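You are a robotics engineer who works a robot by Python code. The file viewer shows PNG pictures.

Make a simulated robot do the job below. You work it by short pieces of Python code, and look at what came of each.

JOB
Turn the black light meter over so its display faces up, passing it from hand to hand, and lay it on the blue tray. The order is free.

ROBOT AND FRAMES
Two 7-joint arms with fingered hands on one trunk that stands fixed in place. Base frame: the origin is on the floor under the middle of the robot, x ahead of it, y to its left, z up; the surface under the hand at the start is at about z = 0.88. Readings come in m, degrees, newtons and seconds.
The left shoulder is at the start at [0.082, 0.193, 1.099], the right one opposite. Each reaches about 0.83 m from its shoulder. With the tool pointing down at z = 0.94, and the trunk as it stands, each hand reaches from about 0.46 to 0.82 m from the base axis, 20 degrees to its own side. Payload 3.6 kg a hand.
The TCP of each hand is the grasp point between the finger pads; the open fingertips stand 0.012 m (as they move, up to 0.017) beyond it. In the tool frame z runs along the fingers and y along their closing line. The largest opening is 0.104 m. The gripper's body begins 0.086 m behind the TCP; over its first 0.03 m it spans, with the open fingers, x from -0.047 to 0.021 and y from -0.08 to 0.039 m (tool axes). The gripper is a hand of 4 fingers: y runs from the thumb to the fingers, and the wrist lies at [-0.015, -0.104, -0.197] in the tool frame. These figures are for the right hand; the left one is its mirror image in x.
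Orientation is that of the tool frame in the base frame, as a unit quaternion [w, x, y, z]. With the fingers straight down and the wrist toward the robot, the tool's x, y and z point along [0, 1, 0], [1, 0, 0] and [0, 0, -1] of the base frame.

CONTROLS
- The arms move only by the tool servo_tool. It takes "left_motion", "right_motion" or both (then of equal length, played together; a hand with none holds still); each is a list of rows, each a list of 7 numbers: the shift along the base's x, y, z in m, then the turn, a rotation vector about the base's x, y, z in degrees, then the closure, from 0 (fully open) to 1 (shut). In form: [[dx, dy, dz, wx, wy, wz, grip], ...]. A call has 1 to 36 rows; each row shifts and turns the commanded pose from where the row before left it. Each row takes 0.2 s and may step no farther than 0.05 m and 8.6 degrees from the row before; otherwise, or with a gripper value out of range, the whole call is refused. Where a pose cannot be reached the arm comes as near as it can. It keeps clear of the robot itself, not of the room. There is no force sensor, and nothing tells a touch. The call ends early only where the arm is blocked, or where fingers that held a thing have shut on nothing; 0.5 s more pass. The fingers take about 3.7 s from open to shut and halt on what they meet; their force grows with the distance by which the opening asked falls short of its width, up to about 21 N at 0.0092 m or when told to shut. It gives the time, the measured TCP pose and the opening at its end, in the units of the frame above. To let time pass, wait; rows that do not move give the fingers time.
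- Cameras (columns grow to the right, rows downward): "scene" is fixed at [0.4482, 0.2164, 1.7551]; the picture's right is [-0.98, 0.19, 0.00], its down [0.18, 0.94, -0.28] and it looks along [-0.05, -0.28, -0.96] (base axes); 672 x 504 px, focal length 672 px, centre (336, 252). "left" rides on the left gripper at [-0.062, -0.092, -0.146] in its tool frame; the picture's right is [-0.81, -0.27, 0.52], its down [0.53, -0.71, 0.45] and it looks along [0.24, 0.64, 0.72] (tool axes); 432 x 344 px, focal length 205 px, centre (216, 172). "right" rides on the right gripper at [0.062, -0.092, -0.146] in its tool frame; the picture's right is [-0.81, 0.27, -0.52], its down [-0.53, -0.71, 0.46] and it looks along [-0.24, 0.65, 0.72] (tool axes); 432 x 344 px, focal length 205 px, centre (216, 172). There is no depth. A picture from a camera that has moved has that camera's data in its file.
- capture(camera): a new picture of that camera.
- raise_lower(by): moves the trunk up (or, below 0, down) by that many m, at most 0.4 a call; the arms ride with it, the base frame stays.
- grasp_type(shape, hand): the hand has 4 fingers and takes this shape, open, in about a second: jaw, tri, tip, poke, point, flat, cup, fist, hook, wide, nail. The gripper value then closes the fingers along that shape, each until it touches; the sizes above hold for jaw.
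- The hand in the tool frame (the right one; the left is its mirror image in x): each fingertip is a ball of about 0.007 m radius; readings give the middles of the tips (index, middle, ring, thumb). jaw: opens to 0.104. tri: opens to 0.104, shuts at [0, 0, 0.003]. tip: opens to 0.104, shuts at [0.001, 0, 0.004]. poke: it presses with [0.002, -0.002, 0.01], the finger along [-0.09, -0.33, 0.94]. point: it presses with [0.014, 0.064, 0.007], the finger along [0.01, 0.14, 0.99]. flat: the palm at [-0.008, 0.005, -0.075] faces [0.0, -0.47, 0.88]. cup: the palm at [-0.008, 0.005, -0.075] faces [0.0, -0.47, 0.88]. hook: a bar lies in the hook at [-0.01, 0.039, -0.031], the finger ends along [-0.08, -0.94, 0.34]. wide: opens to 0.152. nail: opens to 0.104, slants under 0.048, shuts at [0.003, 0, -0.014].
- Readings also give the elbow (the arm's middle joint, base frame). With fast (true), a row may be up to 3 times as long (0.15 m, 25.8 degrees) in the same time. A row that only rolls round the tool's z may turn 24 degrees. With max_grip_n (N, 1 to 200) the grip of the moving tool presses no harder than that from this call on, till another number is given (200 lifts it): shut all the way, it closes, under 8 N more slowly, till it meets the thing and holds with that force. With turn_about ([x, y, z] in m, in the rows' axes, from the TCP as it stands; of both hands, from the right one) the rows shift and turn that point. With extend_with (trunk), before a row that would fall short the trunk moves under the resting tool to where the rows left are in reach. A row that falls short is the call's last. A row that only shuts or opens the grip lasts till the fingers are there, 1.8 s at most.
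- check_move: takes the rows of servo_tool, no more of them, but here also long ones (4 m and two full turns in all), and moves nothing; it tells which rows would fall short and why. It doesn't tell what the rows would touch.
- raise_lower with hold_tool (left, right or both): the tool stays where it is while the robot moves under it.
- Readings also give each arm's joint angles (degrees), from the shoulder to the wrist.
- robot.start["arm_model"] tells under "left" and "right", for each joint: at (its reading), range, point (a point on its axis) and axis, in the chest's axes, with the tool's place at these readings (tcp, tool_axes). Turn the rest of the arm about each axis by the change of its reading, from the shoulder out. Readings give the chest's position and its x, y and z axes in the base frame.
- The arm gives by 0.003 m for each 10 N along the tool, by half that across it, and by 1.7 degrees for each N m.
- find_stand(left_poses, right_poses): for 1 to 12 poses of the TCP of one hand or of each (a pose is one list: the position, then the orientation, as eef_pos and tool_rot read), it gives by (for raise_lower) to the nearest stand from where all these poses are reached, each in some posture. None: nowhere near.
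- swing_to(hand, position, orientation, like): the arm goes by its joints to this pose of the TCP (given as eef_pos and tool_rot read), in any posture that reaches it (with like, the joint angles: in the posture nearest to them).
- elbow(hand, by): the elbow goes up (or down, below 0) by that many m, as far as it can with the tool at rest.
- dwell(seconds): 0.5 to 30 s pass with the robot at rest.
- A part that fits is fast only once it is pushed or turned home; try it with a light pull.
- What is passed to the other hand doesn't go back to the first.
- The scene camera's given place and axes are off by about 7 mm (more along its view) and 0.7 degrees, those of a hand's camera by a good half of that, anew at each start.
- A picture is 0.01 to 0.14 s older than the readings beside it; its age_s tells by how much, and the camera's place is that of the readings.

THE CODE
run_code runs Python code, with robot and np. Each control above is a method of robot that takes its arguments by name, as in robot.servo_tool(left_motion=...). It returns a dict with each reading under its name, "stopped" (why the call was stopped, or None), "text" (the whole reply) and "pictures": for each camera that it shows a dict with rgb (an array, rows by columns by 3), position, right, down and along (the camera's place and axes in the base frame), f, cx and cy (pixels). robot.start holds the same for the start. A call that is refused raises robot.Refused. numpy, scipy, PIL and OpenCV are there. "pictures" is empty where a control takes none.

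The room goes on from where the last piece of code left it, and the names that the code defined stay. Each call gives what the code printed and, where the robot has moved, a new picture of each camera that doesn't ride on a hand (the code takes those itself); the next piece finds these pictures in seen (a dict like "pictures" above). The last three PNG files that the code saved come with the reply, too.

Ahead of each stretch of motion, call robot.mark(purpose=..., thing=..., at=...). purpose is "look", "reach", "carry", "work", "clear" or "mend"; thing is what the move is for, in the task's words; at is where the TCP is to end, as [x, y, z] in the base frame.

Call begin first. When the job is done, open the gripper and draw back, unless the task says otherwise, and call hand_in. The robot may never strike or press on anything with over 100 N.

Request:
begin()

```text
The code runs in /workdir/runs/start0.
time_s: 0.0
left_eef_pos: [0.434, 0.1735, 1.1754]
left_tool_rot: [0.0, 0.707, 0.707, -0.001]
left_opening: 0.1035
left_shape: jaw
left_fingertips: [[-0.0054, 0.0581, 0.0029], [0.0107, 0.0598, 0.0039], [0.0284, 0.0597, 0.0004], [-0.0005, -0.0591, 0.0019]]
left_joint angles: [143.0, 48.7, -55.2, 115.5, -90.7, 114.5, -116.6]
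left_elbow: [0.2871, 0.4125, 1.1896]
right_eef_pos: [0.525, -0.2021, 1.1322]
right_tool_rot: [0.0, 0.707, 0.707, -0.001]
right_opening: 0.1037
right_shape: jaw
right_fingertips: [[0.0067, 0.0575, 0.0028], [-0.0106, 0.059, 0.0038], [-0.0278, 0.0589, -0.0001], [0.0002, -0.0593, 0.0022]]
right_joint angles: [126.1, 45.4, -48.0, 105.3, -109.1, 111.0, -132.3]
right_elbow: [0.315, -0.4018, 1.1348]
trunk travel left (down, up): [-0.33, 0.206]
chest position: [0.0662, -0.0015, 1.1095]
chest axes: [[0.8414, -0.0003, -0.5404], [0.0004, 1.0, 0.0], [0.5404, -0.0002, 0.8414]]
at 0 s; pictures: scene
```

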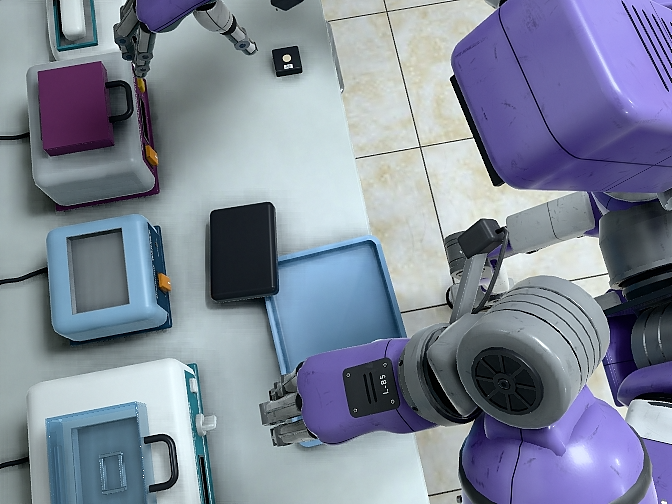

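```python
from PIL import Image
import json
print(robot.start.keys())
print(robot.start['arm_model'])
pics={}
for c in ['scene','left','right']:
    r=robot.capture(camera=c)
    p=r['pictures'][c]; pics[c]=p
    print(c,{k:v for k,v in p.items() if k!='rgb'})
    im=Image.fromarray(np.array(p['rgb']).astype(np.uint8))
    im=im.resize((im.width*2,im.height*2),Image.LANCZOS); im.save(c+'.png')
```

```text
dict_keys(['stopped', 'text', 'time_s', 'left_eef_pos', 'left_tool_rot', 'left_opening', 'left_shape', 'left_fingertips', 'left_joint angles', 'left_elbow', 'right_eef_pos', 'right_tool_rot', 'right_opening', 'right_shape', 'right_fingertips', 'right_joint angles', 'right_elbow', 'trunk travel left (down, up)', 'chest position', 'chest axes', 'pictures', 'arm_model'])
{'left': {'at': [143.01, 48.72, -55.21, 115.54, -90.72, 114.5, -116.6], 'range': [[-66.0, 170.0], [-23.0, 147.0], [-147.0, 147.0], [2.0, 144.0], [-164.0, 164.0], [-115.0, 115.0], [-172.0, 172.0]], 'point': [[0.02, 0.1246, 0.0], [0.02, 0.1926, 0.0], [0.0571, 0.2629, 0.0493], [0.1414, 0.4113, 0.1888], [0.128, 0.3493, 0.2618], [0.0795, 0.1901, 0.365], [0.1311, 0.1901, 0.3459]], 'axis': [[0.0, -1.0, 0.0], [-0.7988, 0.0, 0.6016], [-0.3969, -0.7515, -0.527], [0.914, -0.3764, -0.1516], [0.2473, 0.8129, -0.5273], [0.3103, 0.4491, 0.8379], [-0.9378, 0.0003, 0.3471]], 'slides': [False, False, False, False, False, False, False], 'tcp': [0.274, 0.175, 0.2555], 'tool_axes': [[-0.0003, 1.0, -0.0016], [0.8416, 0.0011, 0.5401], [0.5401, -0.0012, -0.8416]]}, 'right': {'at': [126.15, 45.39, -48.0, 105.27, -109.09, 110.95, -132.28], 'range': [[-66.0, 170.0], [-23.0, 147.0], [-147.0, 147.0], [2.0, 144.0], [-164.0, 164.0], [-115.0, 115.0], [-172.0, 172.0]], 'point': [[0.02, -0.1246, 0.0], [0.02, -0.1926, 0.0], [0.0731, -0.2592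, 0.0388], [0.1979, -0.3995, 0.1541], [0.2032, -0.3518, 0.238], [0.1801, -0.2165, 0.3777], [0.2317, -0.2165, 0.3587]], 'axis': [[0.0, -1.0, 0.0], [0.5899, 0.0, -0.8075], [0.5671, -0.7119, 0.4143], [-0.823, -0.4699, 0.3192], [-0.1179, 0.691, 0.7132], [-0.256, 0.6728, -0.6941], [0.9382, -0.0001, -0.3461]], 'slides': [False, False, False, False, False, False, False], 'tcp': [0.3747, -0.2015, 0.2683], 'tool_axes': [[0.0002, 1.0, 0.0], [0.8411, -0.0001, 0.541], [0.541, -0.0001, -0.8411]]}}
scene {'position': array([0.4482, 0.2164, 1.7551]), 'right': array([-0.9821,  0.1882,  0.    ]), 'down': array([ 0.1805,  0.9421, -0.2826]), 'along': array([-0.0532, -0.2776, -0.9592]), 'f': 671.6, 'cx': 336.0, 'cy': 252.0, 'age_s': 0.04}
left {'position': array([0.3409, 0.1124, 1.3225]), 'right': array([-0.2734, -0.8123, -0.5153]), 'down': array([-0.714 ,  0.5303, -0.4573]), 'along': array([ 0.6446,  0.2428, -0.7249]), 'f': 204.8, 'cx': 216.0, 'cy': 172.0, 'age_s': 0.037}
right {'position': array([ 0.4341, -0.1394,  1.2797]), 'right': array([ 0.2742, -0.811 ,  0.5169]), 'down': array([-0.7133, -0.5321, -0.4562]), 'along': array([ 0.645 , -0.2436, -0.7243]), 'f': 204.8, 'cx': 216.0, 'cy': 172.0, 'age_s': 0.028}
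at 0 s; pictures: scene.png, left.png, right.png
```

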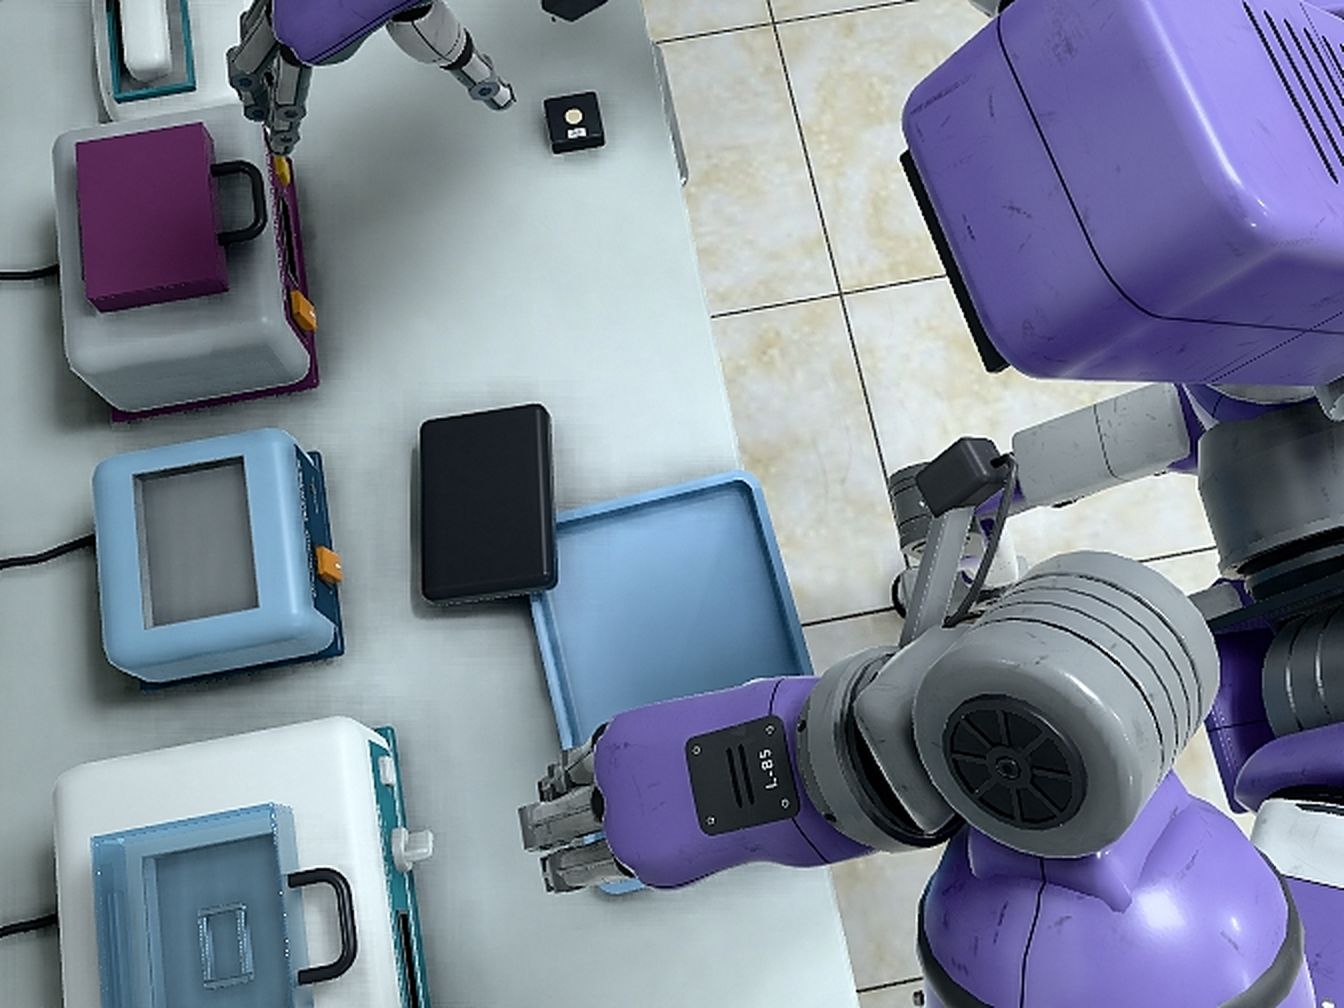

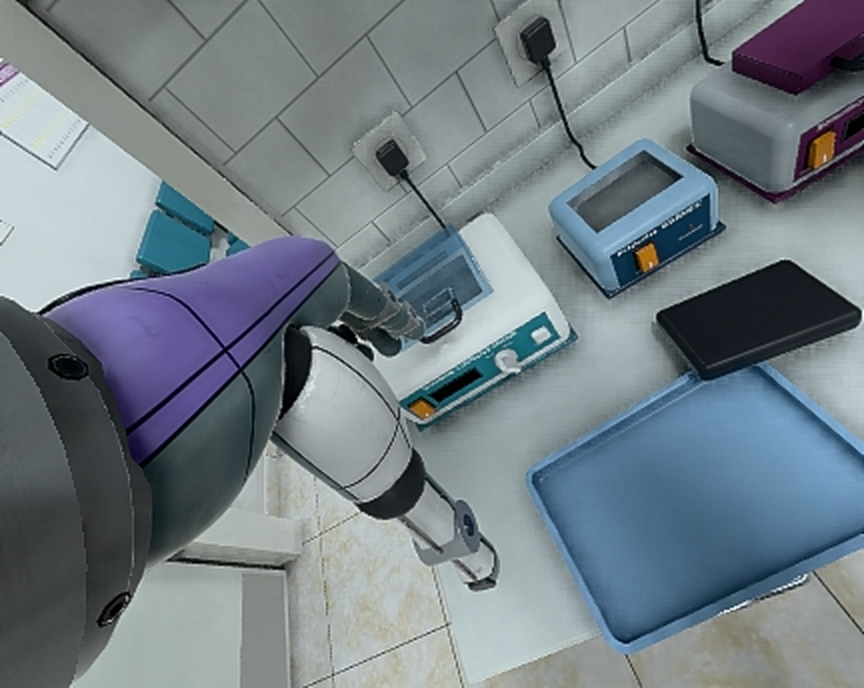

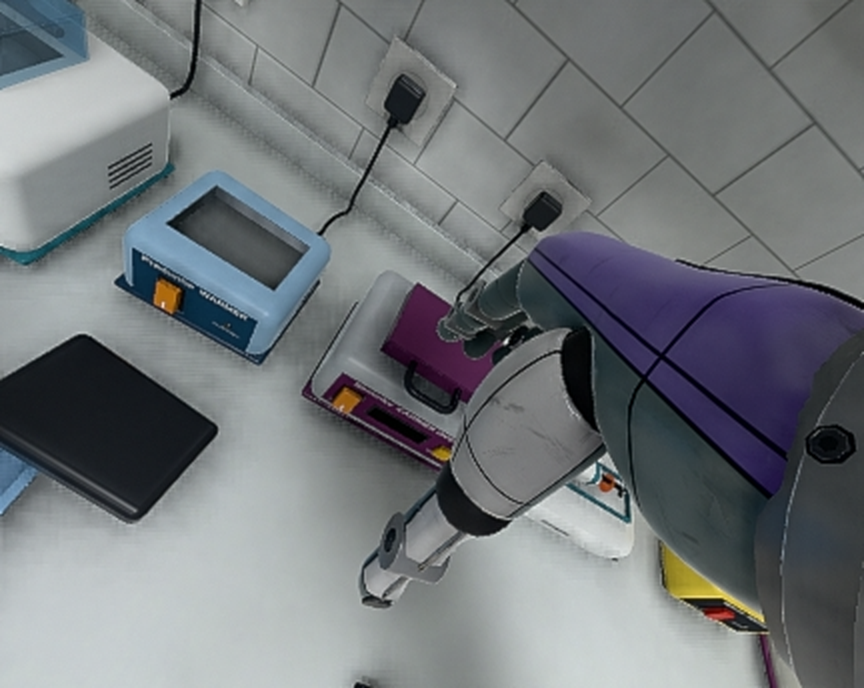

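```python
def crop(p,box,s,name,gamma=1.0):
    a=np.array(p['rgb']).astype(np.float32)/255
    a=(a**gamma*255).astype(np.uint8)
    im=Image.fromarray(a).crop(box)
    im=im.resize((im.width*s,im.height*s),Image.BICUBIC); im.save(name)
def ray(p,u,v):
    d=np.array(p['along'])+np.array(p['right'])*(u-p['cx'])/p['f']+np.array(p['down'])*(v-p['cy'])/p['f']
    return np.array(p['position']),d/np.linalg.norm(d)
def onz(p,u,v,z):
    o,d=ray(p,u,v); return o+d*(z-o[2])/d[2]
def tri(*rs):
    A=np.zeros((3,3));b=np.zeros(3)
    for o,d in rs:
        M=np.eye(3)-np.outer(d,d);A+=M;b+=M@o
    x=np.linalg.solve(A,b)
    return x,[round(float(np.linalg.norm(np.cross(x-o,d))),4) for o,d in rs]
def proj(p,X):
    d=np.array(X)-np.array(p['position'])
    z=d@np.array(p['along'])
    return np.array([p['cx']+p['f']*(d@np.array(p['right']))/z,p['cy']+p['f']*(d@np.array(p['down']))/z])
np.set_printoptions(precision=4,suppress=True)
S,L,R=pics['scene'],pics['left'],pics['right']
crop(S,(257,32,317,92),14,'a.png',0.7)
crop(S,(190,180,420,400),4,'b.png',0.6)
crop(R,(0,140,220,344),4,'c.png',0.6)
# slab corners
print(tri(ray(S,421/2,423/2),ray(L,789/2,260/2),ray(R,217/2,428/2)))
print(tri(ray(S,423/2,598/2),ray(L,657/2,314/2),ray(R,82/2,334/2)))
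print(tri(ray(S,547/2,404/2),ray(L,863/2,312/2),ray(R,134/2,515/2)))
# tray
print(tri(ray(S,604/2,895/2),ray(L,527/2,474/2)))
print(onz(S,287,60,0.9))
```

```text
(array([ 0.5568, -0.1146,  0.9017]), [0.0035, 0.0031, 0.0007])
(array([0.57  , 0.0075, 0.9137]), [0.003, 0.0032, 0.0004])
(array([ 0.4736, -0.1045,  0.9218]), [0.0048, 0.0043, 0.0015])
(array([0.4883, 0.2056, 0.9103]), [0.0005, 0.0005])
[ 0.4159 -0.3294  0.9   ]
at 0 s; pictures: a.png, b.png, c.png
```

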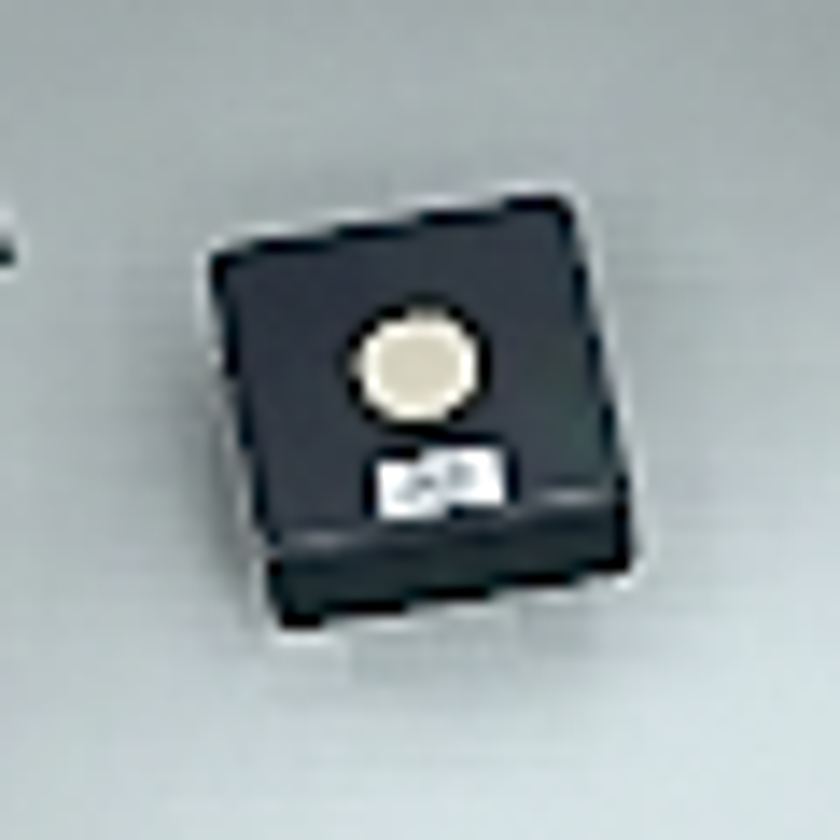

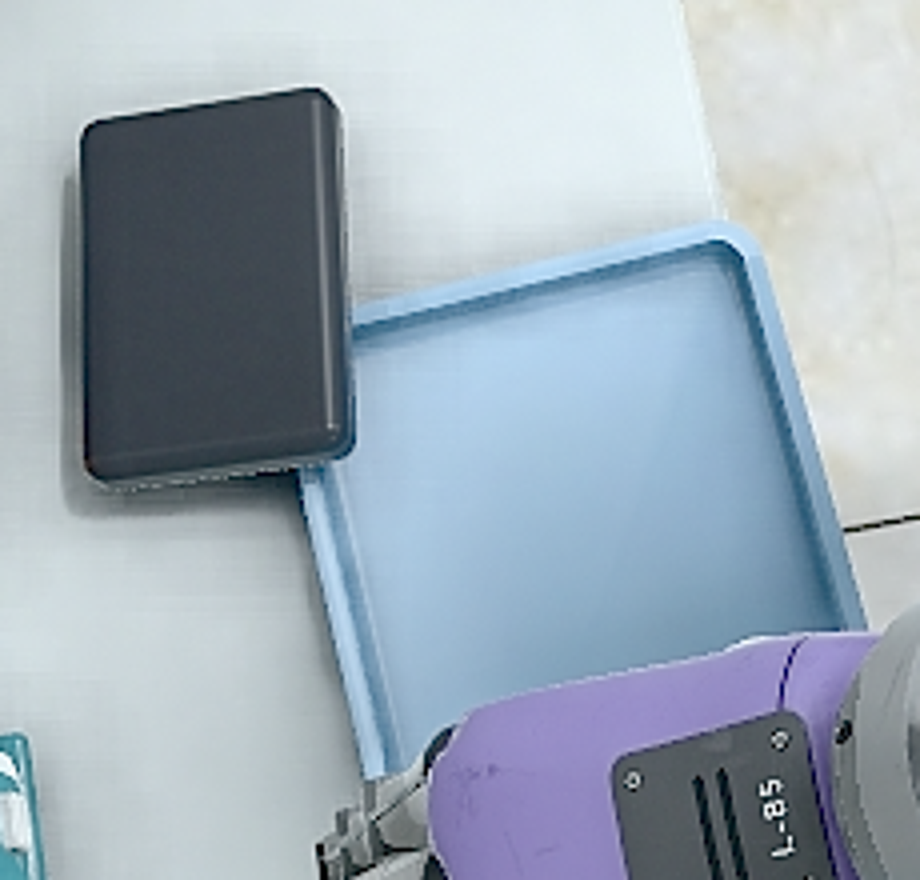

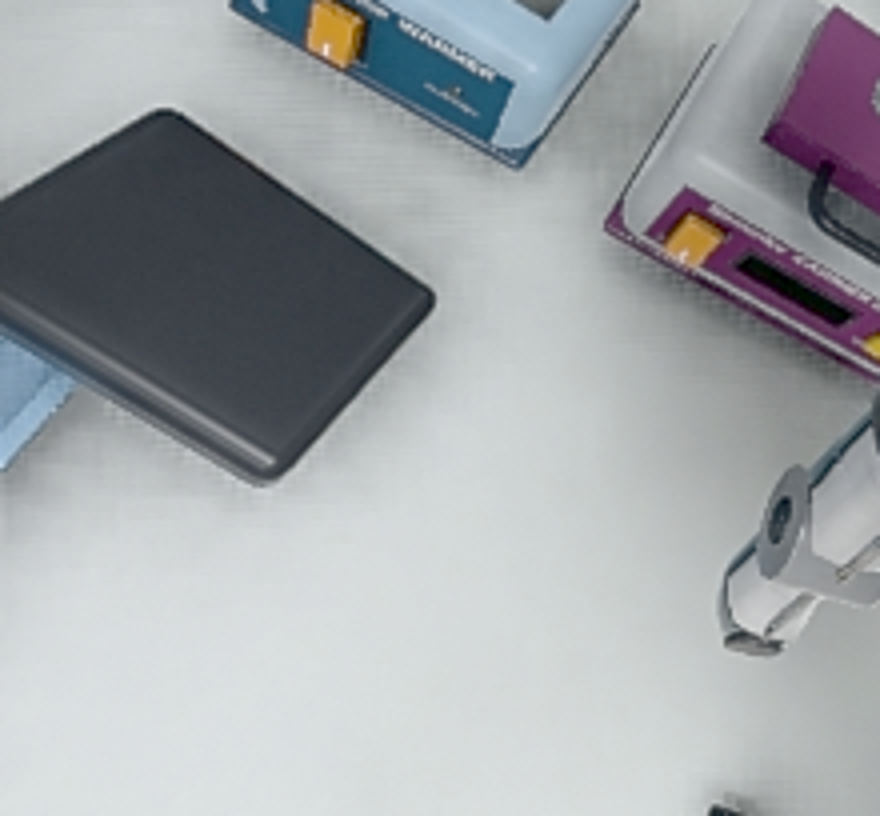

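```python
crop(L,(312,115,432,215),9,'a.png',0.55)
crop(S,(195,190,300,320),8,'b.png',0.45)
crop(R,(0,155,125,275),8,'c.png',0.45)
```

```text
at 0 s; pictures: a.png, b.png, c.png
```

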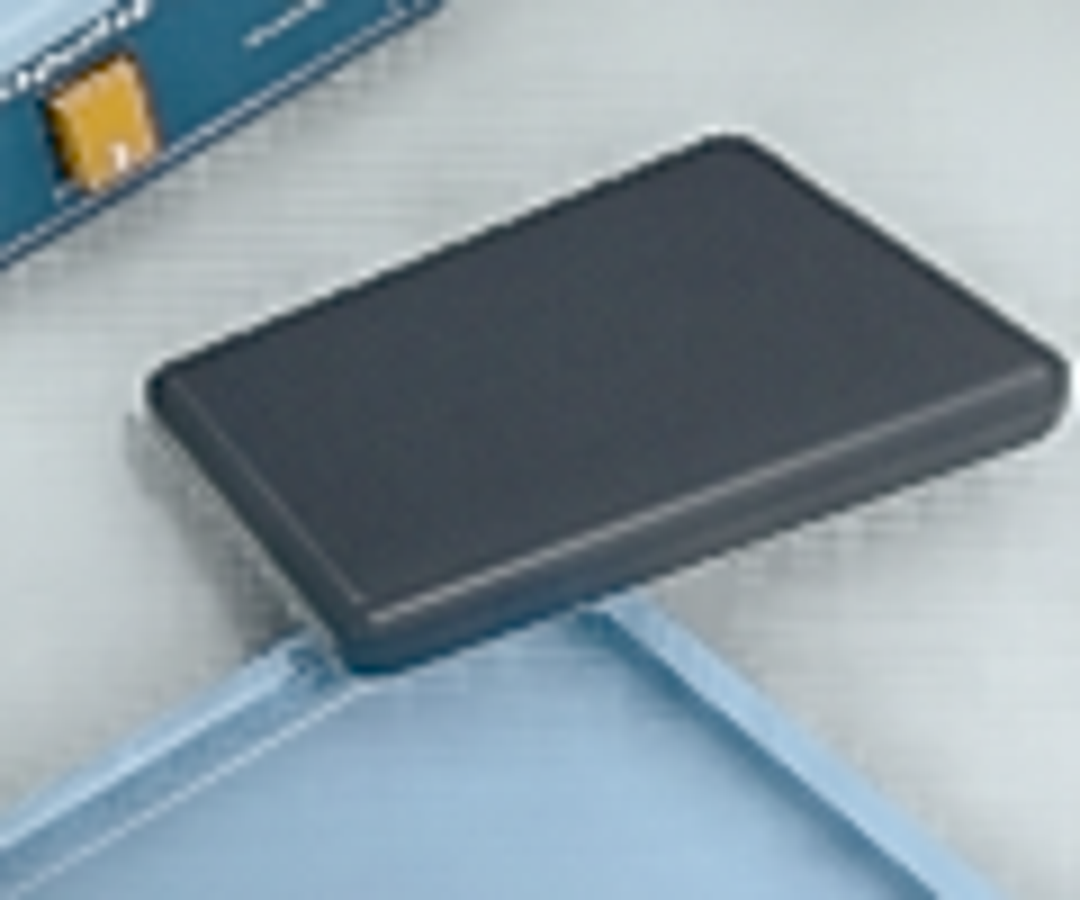

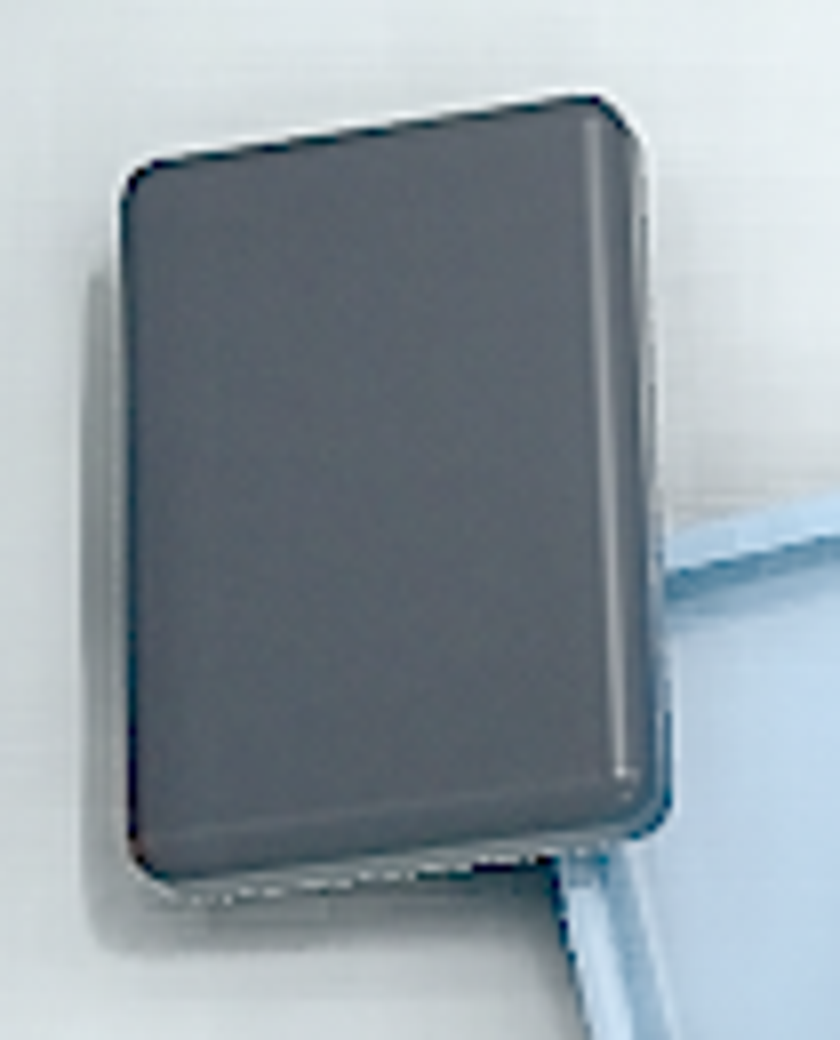

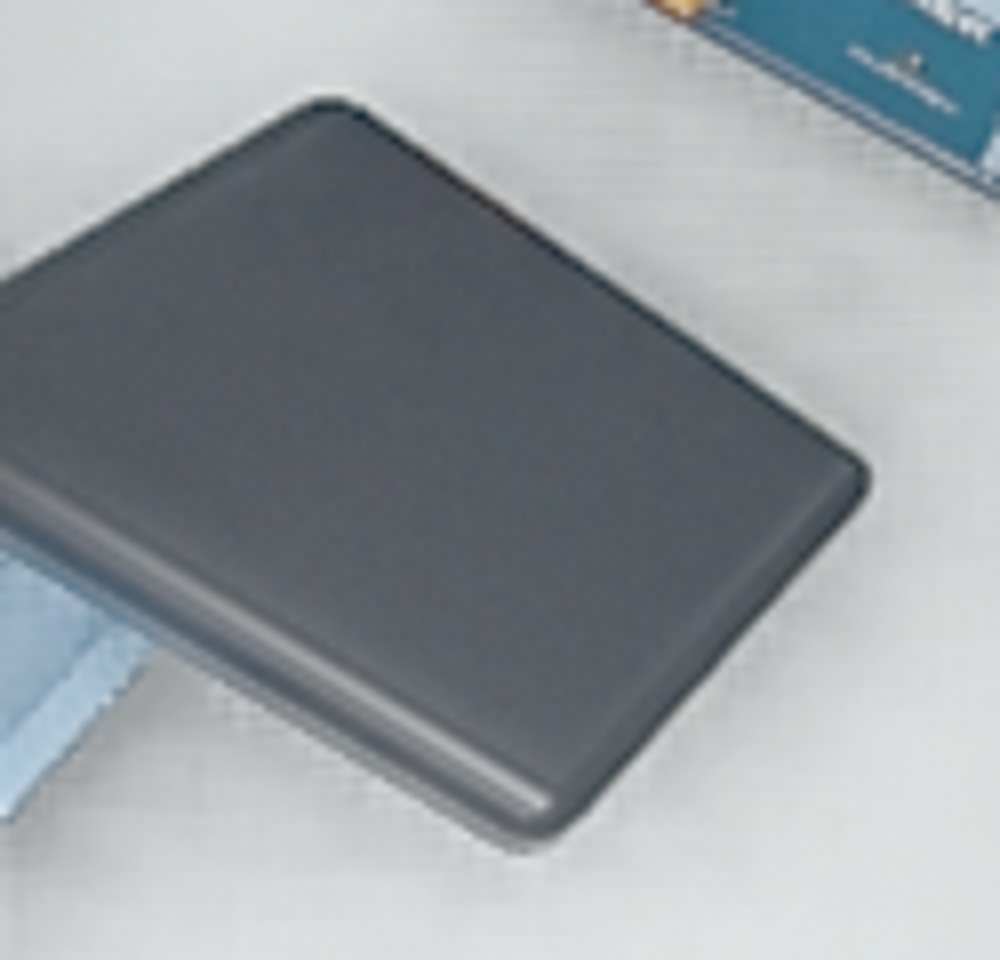

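```python
from scipy.spatial.transform import Rotation as Rot, Slerp
from scipy.optimize import least_squares
AM=robot.start['arm_model']
CP=np.array(robot.start['chest position']); CA=np.array(robot.start['chest axes']).T
def q2R(q): return Rot.from_quat([q[1],q[2],q[3],q[0]]).as_matrix()
def R2q(Rm):
    q=Rot.from_matrix(Rm).as_quat(); return [float(q[3]),float(q[0]),float(q[1]),float(q[2])]
def fk(h,q,full=False):
    m=AM[h]; Rm=np.eye(3); t=np.zeros(3); pts=[]
    for i in range(7):
        a=np.array(m['axis'][i]);a=a/np.linalg.norm(a); p=np.array(m['point'][i])
        pts.append(CP+CA@(Rm@p+t))
        Ri=Rot.from_rotvec(a*np.radians(q[i]-m['at'][i])).as_matrix()
        t=t+Rm@(p-Ri@p); Rm=Rm@Ri
    P=CP+CA@(Rm@np.array(m['tcp'])+t); O=CA@Rm@np.array(m['tool_axes']).T
    return (P,O,np.array(pts)) if full else (P,O)
for h in ['left','right']:
    print(fk(h,robot.start[h+'_joint angles'],True))
for u,v in [(210,250),(570,195),(625,495),(265,550)]:
    print('top',onz(S,257+u/14,32+v/14,0.896))
for u,v in [(280,632),(638,572)]:
    print('bot',onz(S,257+u/14,32+v/14,0.88))
print('tray')
for u,v in [(190+745/4,180+222/4),(190+355/4,180+312/4),(190+300/4,180+470/4),(190+365/4,180+778/4),(190+868/4,180+630/4),(300,448)]:
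    print(onz(S,u,v,0.90))
for u,v in [(524/2,474/2),(620/2,656/2)]:
    print(onz(L,u,v,0.90))
print(proj(R,[0.435,-0.315,0.896]))
```

```text
(array([0.4349, 0.1733, 1.1764]), array([[-0.0006,  1.    , -0.001 ],
       [ 1.    ,  0.0006, -0.0017],
       [-0.0017, -0.001 , -1.    ]]), array([[0.0831, 0.1231, 1.0987],
       [0.0831, 0.1911, 1.0987],
       [0.141 , 0.2614, 1.1201],
       [0.2875, 0.4096, 1.1919],
       [0.3156, 0.3477, 1.2606],
       [0.3306, 0.1885, 1.3737],
       [0.3636, 0.1885, 1.3298]]))
(array([ 0.5262, -0.2033,  1.1323]), array([[ 0.0006,  1.0001, -0.0004],
       [ 1.    , -0.0005, -0.0011],
       [-0.0011, -0.0004, -1.0001]]), array([[ 0.083 , -0.1261,  1.0987],
       [ 0.083 , -0.1941,  1.0987],
       [ 0.1486, -0.2607,  1.1026],
       [ 0.3158, -0.4011,  1.132 ],
       [ 0.3657, -0.3534,  1.1997],
       [ 0.4218, -0.2181,  1.3297],
       [ 0.4549, -0.2182,  1.2857]]))
top [ 0.4345 -0.3527  0.896 ]
top [ 0.3964 -0.3521  0.896 ]
top [ 0.397 -0.316  0.896]
top [ 0.4347 -0.3166  0.896 ]
bot [ 0.4344 -0.3166  0.88  ]
bot [ 0.3963 -0.3166  0.88  ]
tray
[ 0.3436 -0.0435  0.9   ]
[ 0.4768 -0.0372  0.9   ]
[0.5031 0.0122 0.9   ]
[0.4988 0.1139 0.9   ]
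[0.333 0.098 0.9  ]
[0.491  0.2059 0.9   ]
[0.4937 0.2104 0.9   ]
[0.3329 0.2008 0.9   ]
[180.5082 342.7389]
at 0 s; pictures: none, as the robot has not moved
```

```python
def ik(h,P,O,q0,wreg=0.002,qref=None):
    rg=np.array(AM[h]['range']); lo,hi=rg[:,0],rg[:,1]; mid=(lo+hi)/2; half=(hi-lo)/2
    q0=np.clip(np.array(q0,float),lo+0.5,hi-0.5)
    if qref is None: qref=q0
    def f(q):
        p,o=fk(h,q)
        e=Rot.from_matrix(O@o.T).as_rotvec()
        return np.concatenate([(p-P)*10,e*2,0.03*((q-mid)/half)**5,wreg*(q-qref)/30])
    s=least_squares(f,q0,bounds=(lo,hi),max_nfev=40)
    p,o=fk(h,s.x)
    return s.x,np.linalg.norm(p-P),np.degrees(np.linalg.norm(Rot.from_matrix(O@o.T).as_rotvec())),np.min(np.minimum(s.x-lo,hi-s.x))
def Rz(a): return Rot.from_euler('z',a,degrees=True).as_matrix()
def Ry(a): return Rot.from_euler('y',a,degrees=True).as_matrix()
def Rx(a): return Rot.from_euler('x',a,degrees=True).as_matrix()
DOWN=np.array([[0,1,0],[1,0,0],[0,0,-1.]]).T
qR0=np.array(robot.start['right_joint angles']);qL0=np.array(robot.start['left_joint angles'])
def show(tag,h,res):
    q,e,a,m=res; pts=fk(h,q,True)[2]
    print(tag,np.round(q),'err %.4f %.1f margin %.0f'%(e,a,m),'elbow',np.round(pts[3],2),'wrist',np.round(pts[5],2))
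for yaw in [0,90]:
    show('pick %d'%yaw,'right',ik('right',np.array([0.416,-0.334,0.897]),Rz(yaw)@DOWN,qR0))
    show('above %d'%yaw,'right',ik('right',np.array([0.416,-0.334,0.98]),Rz(yaw)@DOWN,qR0))
for yaw in [0,-30,-60,-90]:
    show('place %d'%yaw,'left',ik('left',np.array([0.418,0.10,0.902]),Rz(yaw)@DOWN,qL0))
HR=np.array([[0,0,1],[1,0,0],[0,1,0.]]).T
HL=np.array([[0,0,-1],[1,0,0],[0,-1,0.]]).T
for roll in [-135,-90,-45,0,45,90]:
    show('R roll %d'%roll,'right',ik('right',np.array([0.46,0,1.1]),Ry(roll)@HR,qR0))
    show('L roll %d'%roll,'left',ik('left',np.array([0.46,0,1.1]),Ry(roll)@HL,qL0))
```

```text
pick 0 [  78.  100.  -51.  137. -116.   54. -130.] err 0.0000 0.0 margin 7 elbow [ 0.07 -0.51  1.14] wrist [ 0.31 -0.35  1.09]
above 0 [  90.   98.  -42.  134. -100.   69. -138.] err 0.0000 0.0 margin 10 elbow [ 0.07 -0.51  1.13] wrist [ 0.31 -0.35  1.18]
pick 90 [ 169.   70. -147.  140. -113.   52. -172.] err 0.0939 40.2 margin 0 elbow [ 0.18 -0.48  1.17] wrist [ 0.34 -0.25  1.08]
above 90 [  81.   55.   -5.  128.  -76.  115. -172.] err 0.1188 36.3 margin 0 elbow [ 0.24 -0.45  1.  ] wrist [ 0.35 -0.31  1.23]
place 0 [ 132.   48. -100.  144. -125.   88.  -82.] err 0.0001 0.0 margin 0 elbow [0.31 0.4  1.13] wrist [0.31 0.11 1.1 ]
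place -30 [ 119.   60.  -86.  142. -121.   70. -123.] err 0.0001 0.0 margin 2 elbow [0.27 0.45 1.09] wrist [0.34 0.17 1.1 ]
place -60 [ 127.   63.  -94.  133.  -96.   52. -168.] err 0.0001 0.0 margin 4 elbow [0.25 0.46 1.11] wrist [0.38 0.2  1.1 ]
place -90 [ 169.   42. -147.  136. -100.   17. -172.] err 0.0297 15.5 margin 0 elbow [0.27 0.39 1.26] wrist [0.36 0.17 1.09]
R roll -135 [ 122.   43. -100.   90. -152.  -78. -159.] err 0.0000 0.0 margin 12 elbow [ 0.33 -0.39  1.09] wrist [ 0.54 -0.2   1.04]
L roll -135 [ 122.   43. -100.   90. -152.  -78. -159.] err 0.0000 0.0 margin 12 elbow [0.33 0.38 1.09] wrist [0.54 0.2  1.04]
R roll -90 [ 110.   51.  -92.  107. -134.  -56. -139.] err 0.0000 0.0 margin 30 elbow [ 0.3  -0.42  1.05] wrist [ 0.48 -0.2   1.  ]
L roll -90 [ 110.   51.  -93.  107. -133.  -56. -139.] err 0.0000 0.0 margin 31 elbow [0.29 0.42 1.05] wrist [0.47 0.2  1.  ]
R roll -45 [  76.   54.  -53.  126. -116.  -13. -124.] err 0.0000 0.0 margin 18 elbow [ 0.24 -0.43  0.96] wrist [ 0.4  -0.2   1.02]
L roll -45 [  77.   55.  -54.  126. -115.  -14. -125.] err 0.0000 0.0 margin 18 elbow [0.23 0.43 0.97] wrist [0.4  0.2  1.02]
R roll 0 [  58.   23.  -11.  137. -123.   58.  -91.] err 0.0001 0.0 margin 7 elbow [ 0.23 -0.31  0.85] wrist [ 0.36 -0.2   1.08]
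L roll 0 [  58.   25.  -12.  137. -122.   56.  -90.] err 0.0001 0.0 margin 7 elbow [0.23 0.32 0.85] wrist [0.36 0.2  1.09]
R roll 45 [  90.   49.  -37.  132. -100.   60.  -40.] err 0.0000 0.0 margin 12 elbow [ 0.28 -0.42  1.  ] wrist [ 0.38 -0.2   1.16]
L roll 45 [100.  56. -50. 132. -97.  50. -39.] err 0.0000 0.0 margin 12 elbow [0.27 0.44 1.04] wrist [0.38 0.2  1.16]
R roll 90 [114.  50. -58. 114. -62.  67. -26.] err 0.0000 0.0 margin 30 elbow [ 0.3  -0.42  1.08] wrist [ 0.44 -0.2   1.2 ]
L roll 90 [113.  50. -57. 114. -62.  67. -26.] err 0.0000 0.0 margin 30 elbow [0.3  0.41 1.08] wrist [0.45 0.2  1.2 ]
at 0 s; pictures: none, as the robot has not moved
```

```python
state=dict(robot.start)
def upd(r):
    for k,v in r.items():
        if k not in('pictures',): state[k]=v
    return r
def pose(h): return np.array(state[h+'_eef_pos']),q2R(state[h+'_tool_rot'])
def ease(n):
    t=np.linspace(0,1,n+1); return 0.5-0.5*np.cos(np.pi*t)
def rows_from(Ps,Os,gs):
    out=[]
    for i in range(1,len(Ps)):
        w=np.degrees(Rot.from_matrix(Os[i]@Os[i-1].T).as_rotvec())
        out.append([float(x) for x in list(Ps[i]-Ps[i-1])+list(w)+[gs[i]]])
    return out
def bez(pts,s):
    pts=[np.array(p,float) for p in pts]
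    while len(pts)>1: pts=[a*(1-s)+b*s for a,b in zip(pts[:-1],pts[1:])]
    return pts[0]
def slerp(A,B,s): return Rot.from_rotvec(Rot.from_matrix(B@A.T).as_rotvec()*s).as_matrix()@A
def path(P0,O0,P1,O1,g0,g1,n,via=(),rs=(0,1)):
    ss=ease(n)
    Ps=[bez([P0,*via,P1],s) for s in ss]
    Os=[slerp(O0,O1,np.clip((s-rs[0])/(rs[1]-rs[0]),0,1)) for s in ss]
    gs=[g0+(g1-g0)*min(1,i/max(1,n-1)) for i in range(n+1)]
    return rows_from(Ps,Os,gs)
def lim(rows):
    a=np.array(rows); return len(rows),np.linalg.norm(a[:,:3],axis=1).max(),np.linalg.norm(a[:,3:6],axis=1).max()
HP=np.array([0.48,-0.03,1.10]); OR_H=Ry(-45)@HR; OL_H=Ry(45)@HL
P,O=pose('right')
Ps=[P,np.array([0.416,-0.334,0.975]),np.array([0.416,-0.334,0.897]),np.array([0.42,-0.32,0.98]),HP,HP+[0,-0.1,0]]
Os=[O,DOWN,DOWN,DOWN,OR_H,OR_H]
print(robot.check_move(right_motion=rows_from(Ps,Os,[0.3]*6))['text'])
P,O=pose('left')
OPL=Rz(-40)@DOWN
Ps=[P,HP+[0,0.08,0],HP+[0,0.015,0],HP+[0,0.08,0],np.array([0.425,0.1,0.98]),np.array([0.425,0.1,0.9])]
Os=[O,OL_H,OL_H,OL_H,OPL,OPL]
print(robot.check_move(left_motion=rows_from(Ps,Os,[0.3]*6))['text'])
```

```text
right hand would fall short: row 4, 5 (row 4: joint 7 at its end (1 is at the shoulder); short by 0.003 m and 1.0 degrees; another posture of the arm reaches the last pose; with extend_with the robot looks for a place from which the rows are in reach)
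right fingertips at the last pose, as now bent (base frame): [[0.517, -0.127, 1.146], [0.53, -0.126, 1.135], [0.542, -0.13, 1.123], [0.439, -0.127, 1.059]]
every row is in reach
left fingertips at the last pose, as now bent (base frame): [[0.465, 0.06, 0.898], [0.477, 0.072, 0.897], [0.489, 0.084, 0.901], [0.379, 0.139, 0.899]]
at 0 s; pictures: scene
```

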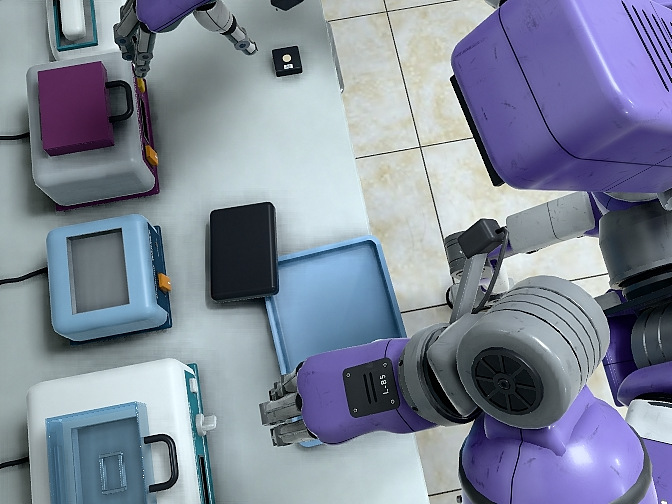

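```python
def test(HP,OR_H,OL_H,OPL=Rz(-40)@DOWN):
    P,O=pose('right')
    zr=OR_H[:,2]
    Ps=[P,np.array([0.416,-0.334,0.975]),np.array([0.416,-0.334,0.897]),np.array([0.42,-0.32,0.98]),HP,HP-0.1*zr]
    Os=[O,DOWN,DOWN,DOWN,OR_H,OR_H]
    a=robot.check_move(right_motion=rows_from(Ps,Os,[0.3]*6))['text'].split('\n')[0]
    P,O=pose('left')
    Ps=[P,HP+0.08*zr,HP+0.015*zr,HP+0.06*zr,np.array([0.425,0.1,0.98]),np.array([0.425,0.1,0.9])]
    Os=[O,OL_H,OL_H,OL_H,OPL,OPL]
    b=robot.check_move(left_motion=rows_from(Ps,Os,[0.3]*6))['text'].split('\n')[0]
    return a[:130],b[:130]
for rr,rl in [(-35,55),(-25,65),(-15,75),(0,90),(45,-45),(65,-25),(90,0)]:
    for hp in [[0.48,-0.03,1.10],[0.51,-0.03,1.13]]:
        print(rr,rl,hp,test(np.array(hp),Ry(rr)@HR,Ry(rl)@HL))
```

```text
-35 55 [0.48, -0.03, 1.1] ('every row is in reach', 'every row is in reach')
-35 55 [0.51, -0.03, 1.13] ('every row is in reach', 'every row is in reach')
-25 65 [0.48, -0.03, 1.1] ('every row is in reach', 'every row is in reach')
-25 65 [0.51, -0.03, 1.13] ('every row is in reach', 'every row is in reach')
-15 75 [0.48, -0.03, 1.1] ('every row is in reach', 'every row is in reach')
-15 75 [0.51, -0.03, 1.13] ('every row is in reach', 'every row is in reach')
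0 90 [0.48, -0.03, 1.1] ('every row is in reach', 'every row is in reach')
0 90 [0.51, -0.03, 1.13] ('every row is in reach', 'every row is in reach')
45 -45 [0.48, -0.03, 1.1] ('every row is in reach', 'left hand would fall short: row 2, 3 (row 2: joint 7 at its end (1 is at the shoulder); short by 0.042 m and 1.0 degrees; another ')
45 -45 [0.51, -0.03, 1.13] ('every row is in reach', 'every row is in reach')
65 -25 [0.48, -0.03, 1.1] ('every row is in reach', 'every row is in reach')
65 -25 [0.51, -0.03, 1.13] ('every row is in reach', 'every row is in reach')
90 0 [0.48, -0.03, 1.1] ('every row is in reach', 'every row is in reach')
90 0 [0.51, -0.03, 1.13] ('every row is in reach', 'every row is in reach')
at 0 s; pictures: scene
```

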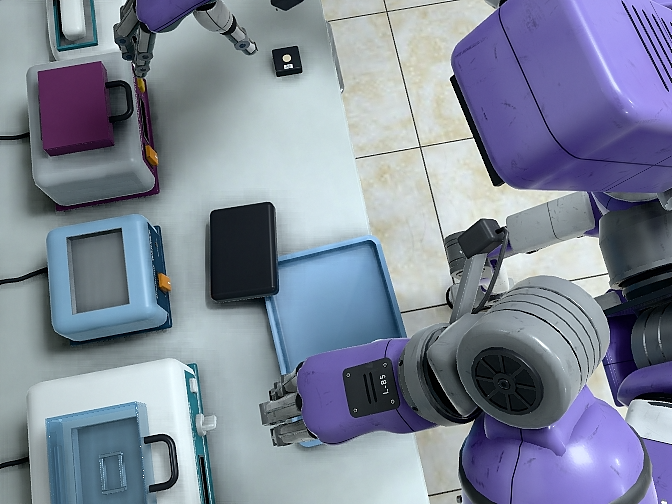

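```python
robot.mark(purpose="reach",thing="black light meter",at=[0.416,-0.334,0.897])
r=upd(robot.grasp_type(shape='tri',hand='right'))
print(r['text'])
P,O=pose('right')
T=np.array([0.416,-0.334,0.96])
rows=path(P,O,T,DOWN,0,0.3,12,via=[T+[0,0,0.08]])
print(lim(rows))
r=upd(robot.servo_tool(right_motion=rows))
print(r['text'],r['pictures'].keys())
def cap(c,s=2,name=None,gamma=0.8):
    r=upd(robot.capture(camera=c)); p=r['pictures'][c]
    p['state']={k:v for k,v in state.items() if k not in('pictures','arm_model','text')}
    h,w=np.array(p['rgb']).shape[:2]
    if s: crop(p,(0,0,w,h),s,name or c+'.png',gamma)
    return p
R1=cap('right',3); S1=cap('scene',2)
```

```text
time_s: 0.9
left_eef_pos: [0.434, 0.1736, 1.1754]
left_tool_rot: [0.0, 0.707, 0.707, -0.001]
left_opening: 0.1035
left_shape: jaw
left_fingertips: [[-0.0054, 0.0581, 0.0029], [0.0107, 0.0598, 0.0039], [0.0284, 0.0597, 0.0004], [-0.0005, -0.0591, 0.0019]]
left_joint angles: [143.0, 48.7, -55.2, 115.5, -90.7, 114.5, -116.6]
left_elbow: [0.2871, 0.4125, 1.1896]
right_eef_pos: [0.525, -0.2018, 1.1322]
right_tool_rot: [0.0, 0.707, 0.707, -0.001]
right_opening: 0.1021
right_shape: tri
right_fingertips: [[0.0082, 0.0584, 0.0024], [-0.0091, 0.0589, 0.0036], [-0.0253, -0.0073, -0.0497], [0.0002, -0.0593, 0.0022]]
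right_joint angles: [126.2, 45.4, -48.0, 105.3, -109.1, 111.0, -132.2]
right_elbow: [0.3136, -0.3987, 1.1348]
trunk travel left (down, up): [-0.33, 0.206]
chest position: [0.0662, -0.0015, 1.1095]
chest axes: [[0.8414, 0.0, -0.5404], [0.0, 1.0, 0.0], [0.5404, 0.0, 0.8414]]
(12, np.float64(0.035595575718404535), np.float64(0.014831473719053941))
time_s: 3.8
left_eef_pos: [0.4339, 0.1736, 1.1755]
left_tool_rot: [0.0, 0.707, 0.707, -0.001]
left_opening: 0.1035
left_shape: jaw
left_fingertips: [[-0.0054, 0.0581, 0.0029], [0.0107, 0.0598, 0.0039], [0.0284, 0.0597, 0.0004], [-0.0005, -0.0591, 0.0019]]
left_joint angles: [143.4, 48.9, -55.8, 115.5, -90.5, 114.1, -116.6]
left_elbow: [0.2836, 0.4126, 1.1903]
right_eef_pos: [0.4167, -0.334, 0.96]
right_tool_rot: [0.0, 0.707, 0.707, -0.001]
right_opening: 0.0699
right_shape: tri
right_fingertips: [[0.0082, 0.0418, 0.0037], [-0.0091, 0.0432, 0.0038], [-0.0251, -0.0071, -0.0558], [-0.0002, -0.0424, 0.0032]]
right_joint angles: [105.2, 97.5, -60.5, 135.0, -103.7, 68.4, -138.0]
right_elbow: [0.0709, -0.5064, 1.1186]
right joints allow a turn about the tool's z of: [320.0, -20.0]
trunk travel left (down, up): [-0.33, 0.206]
chest position: [0.0661, -0.0015, 1.1096]
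chest axes: [[0.8415, 0.0, -0.5402], [0.0, 1.0, 0.0], [0.5402, 0.0, 0.8415]] dict_keys([])
at 4 s; pictures: scene, right.png, scene.png
```

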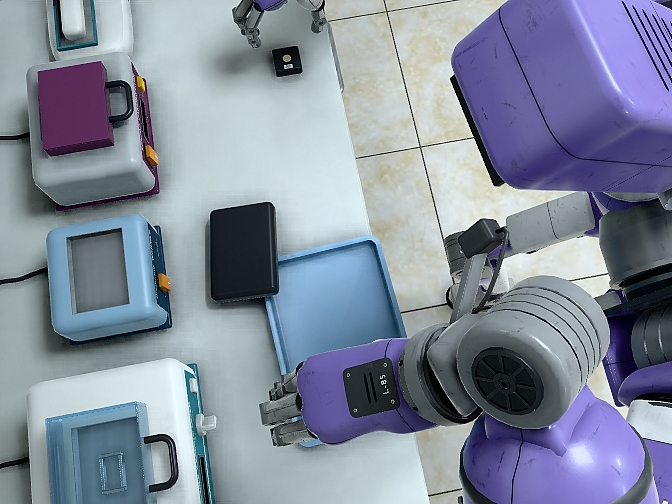

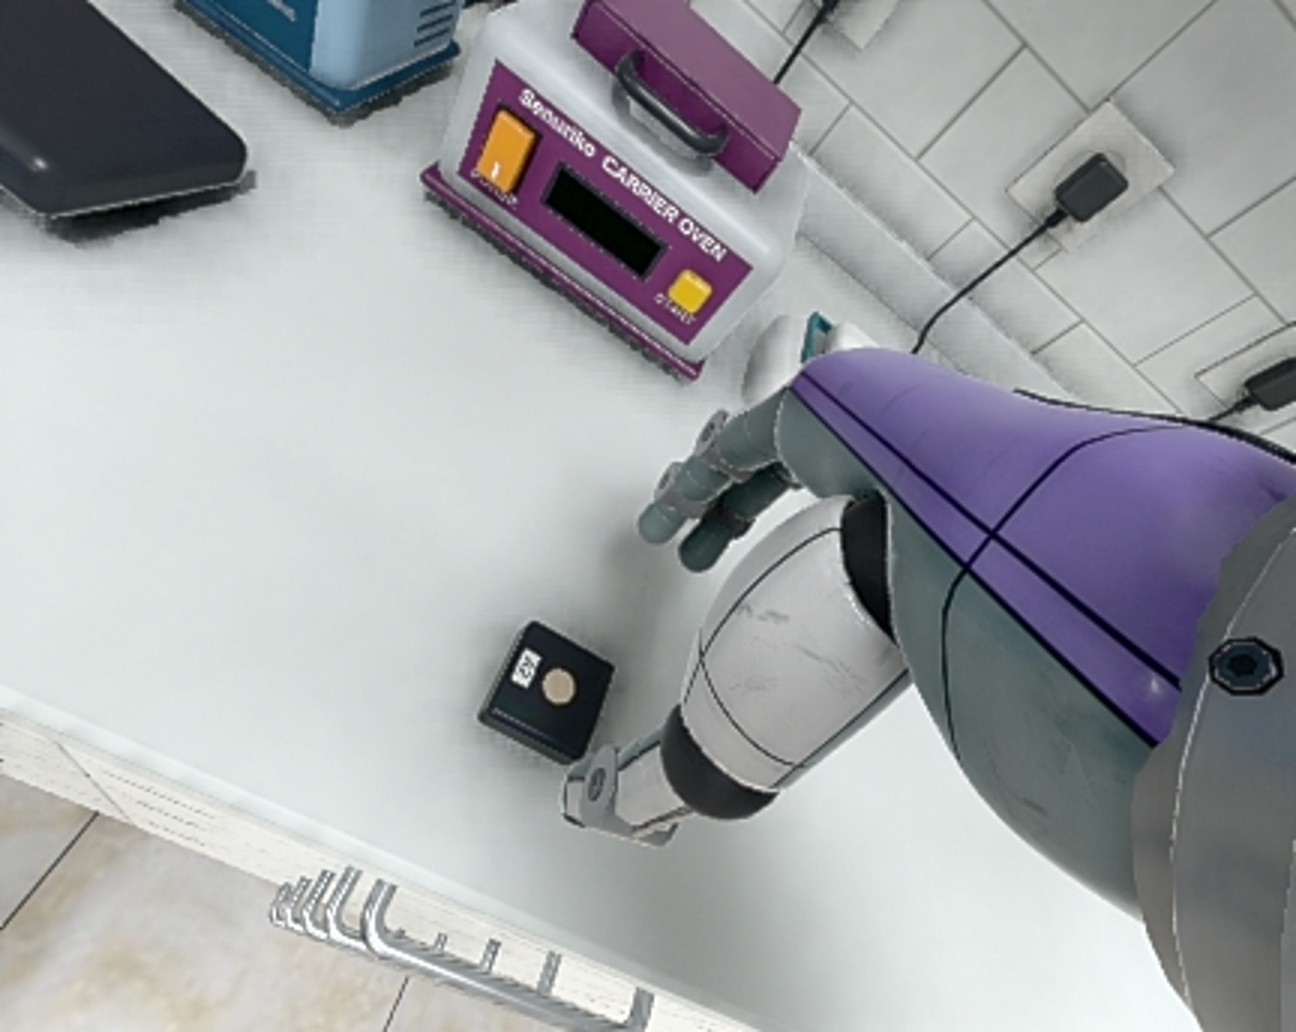

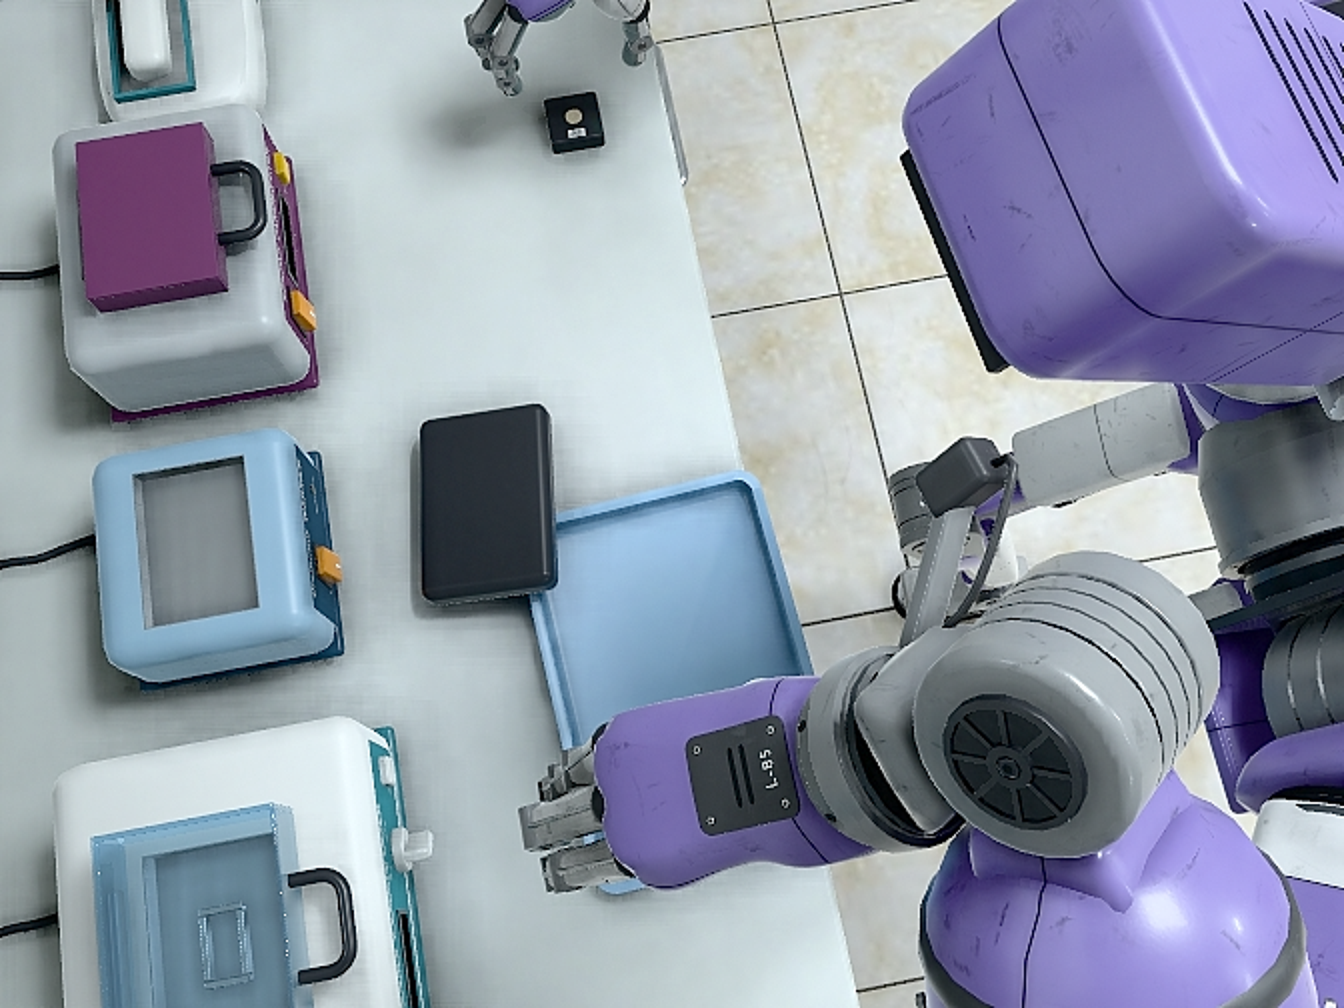

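```python
crop(R1,(150,198,214,262),14,'a.png',0.6)
crop(R1,(0,0,110,95),9,'b.png',0.5)
crop(L,(180,95,300,225),8,'c.png',0.8)
```

```text
at 4 s; pictures: a.png, b.png, c.png
```

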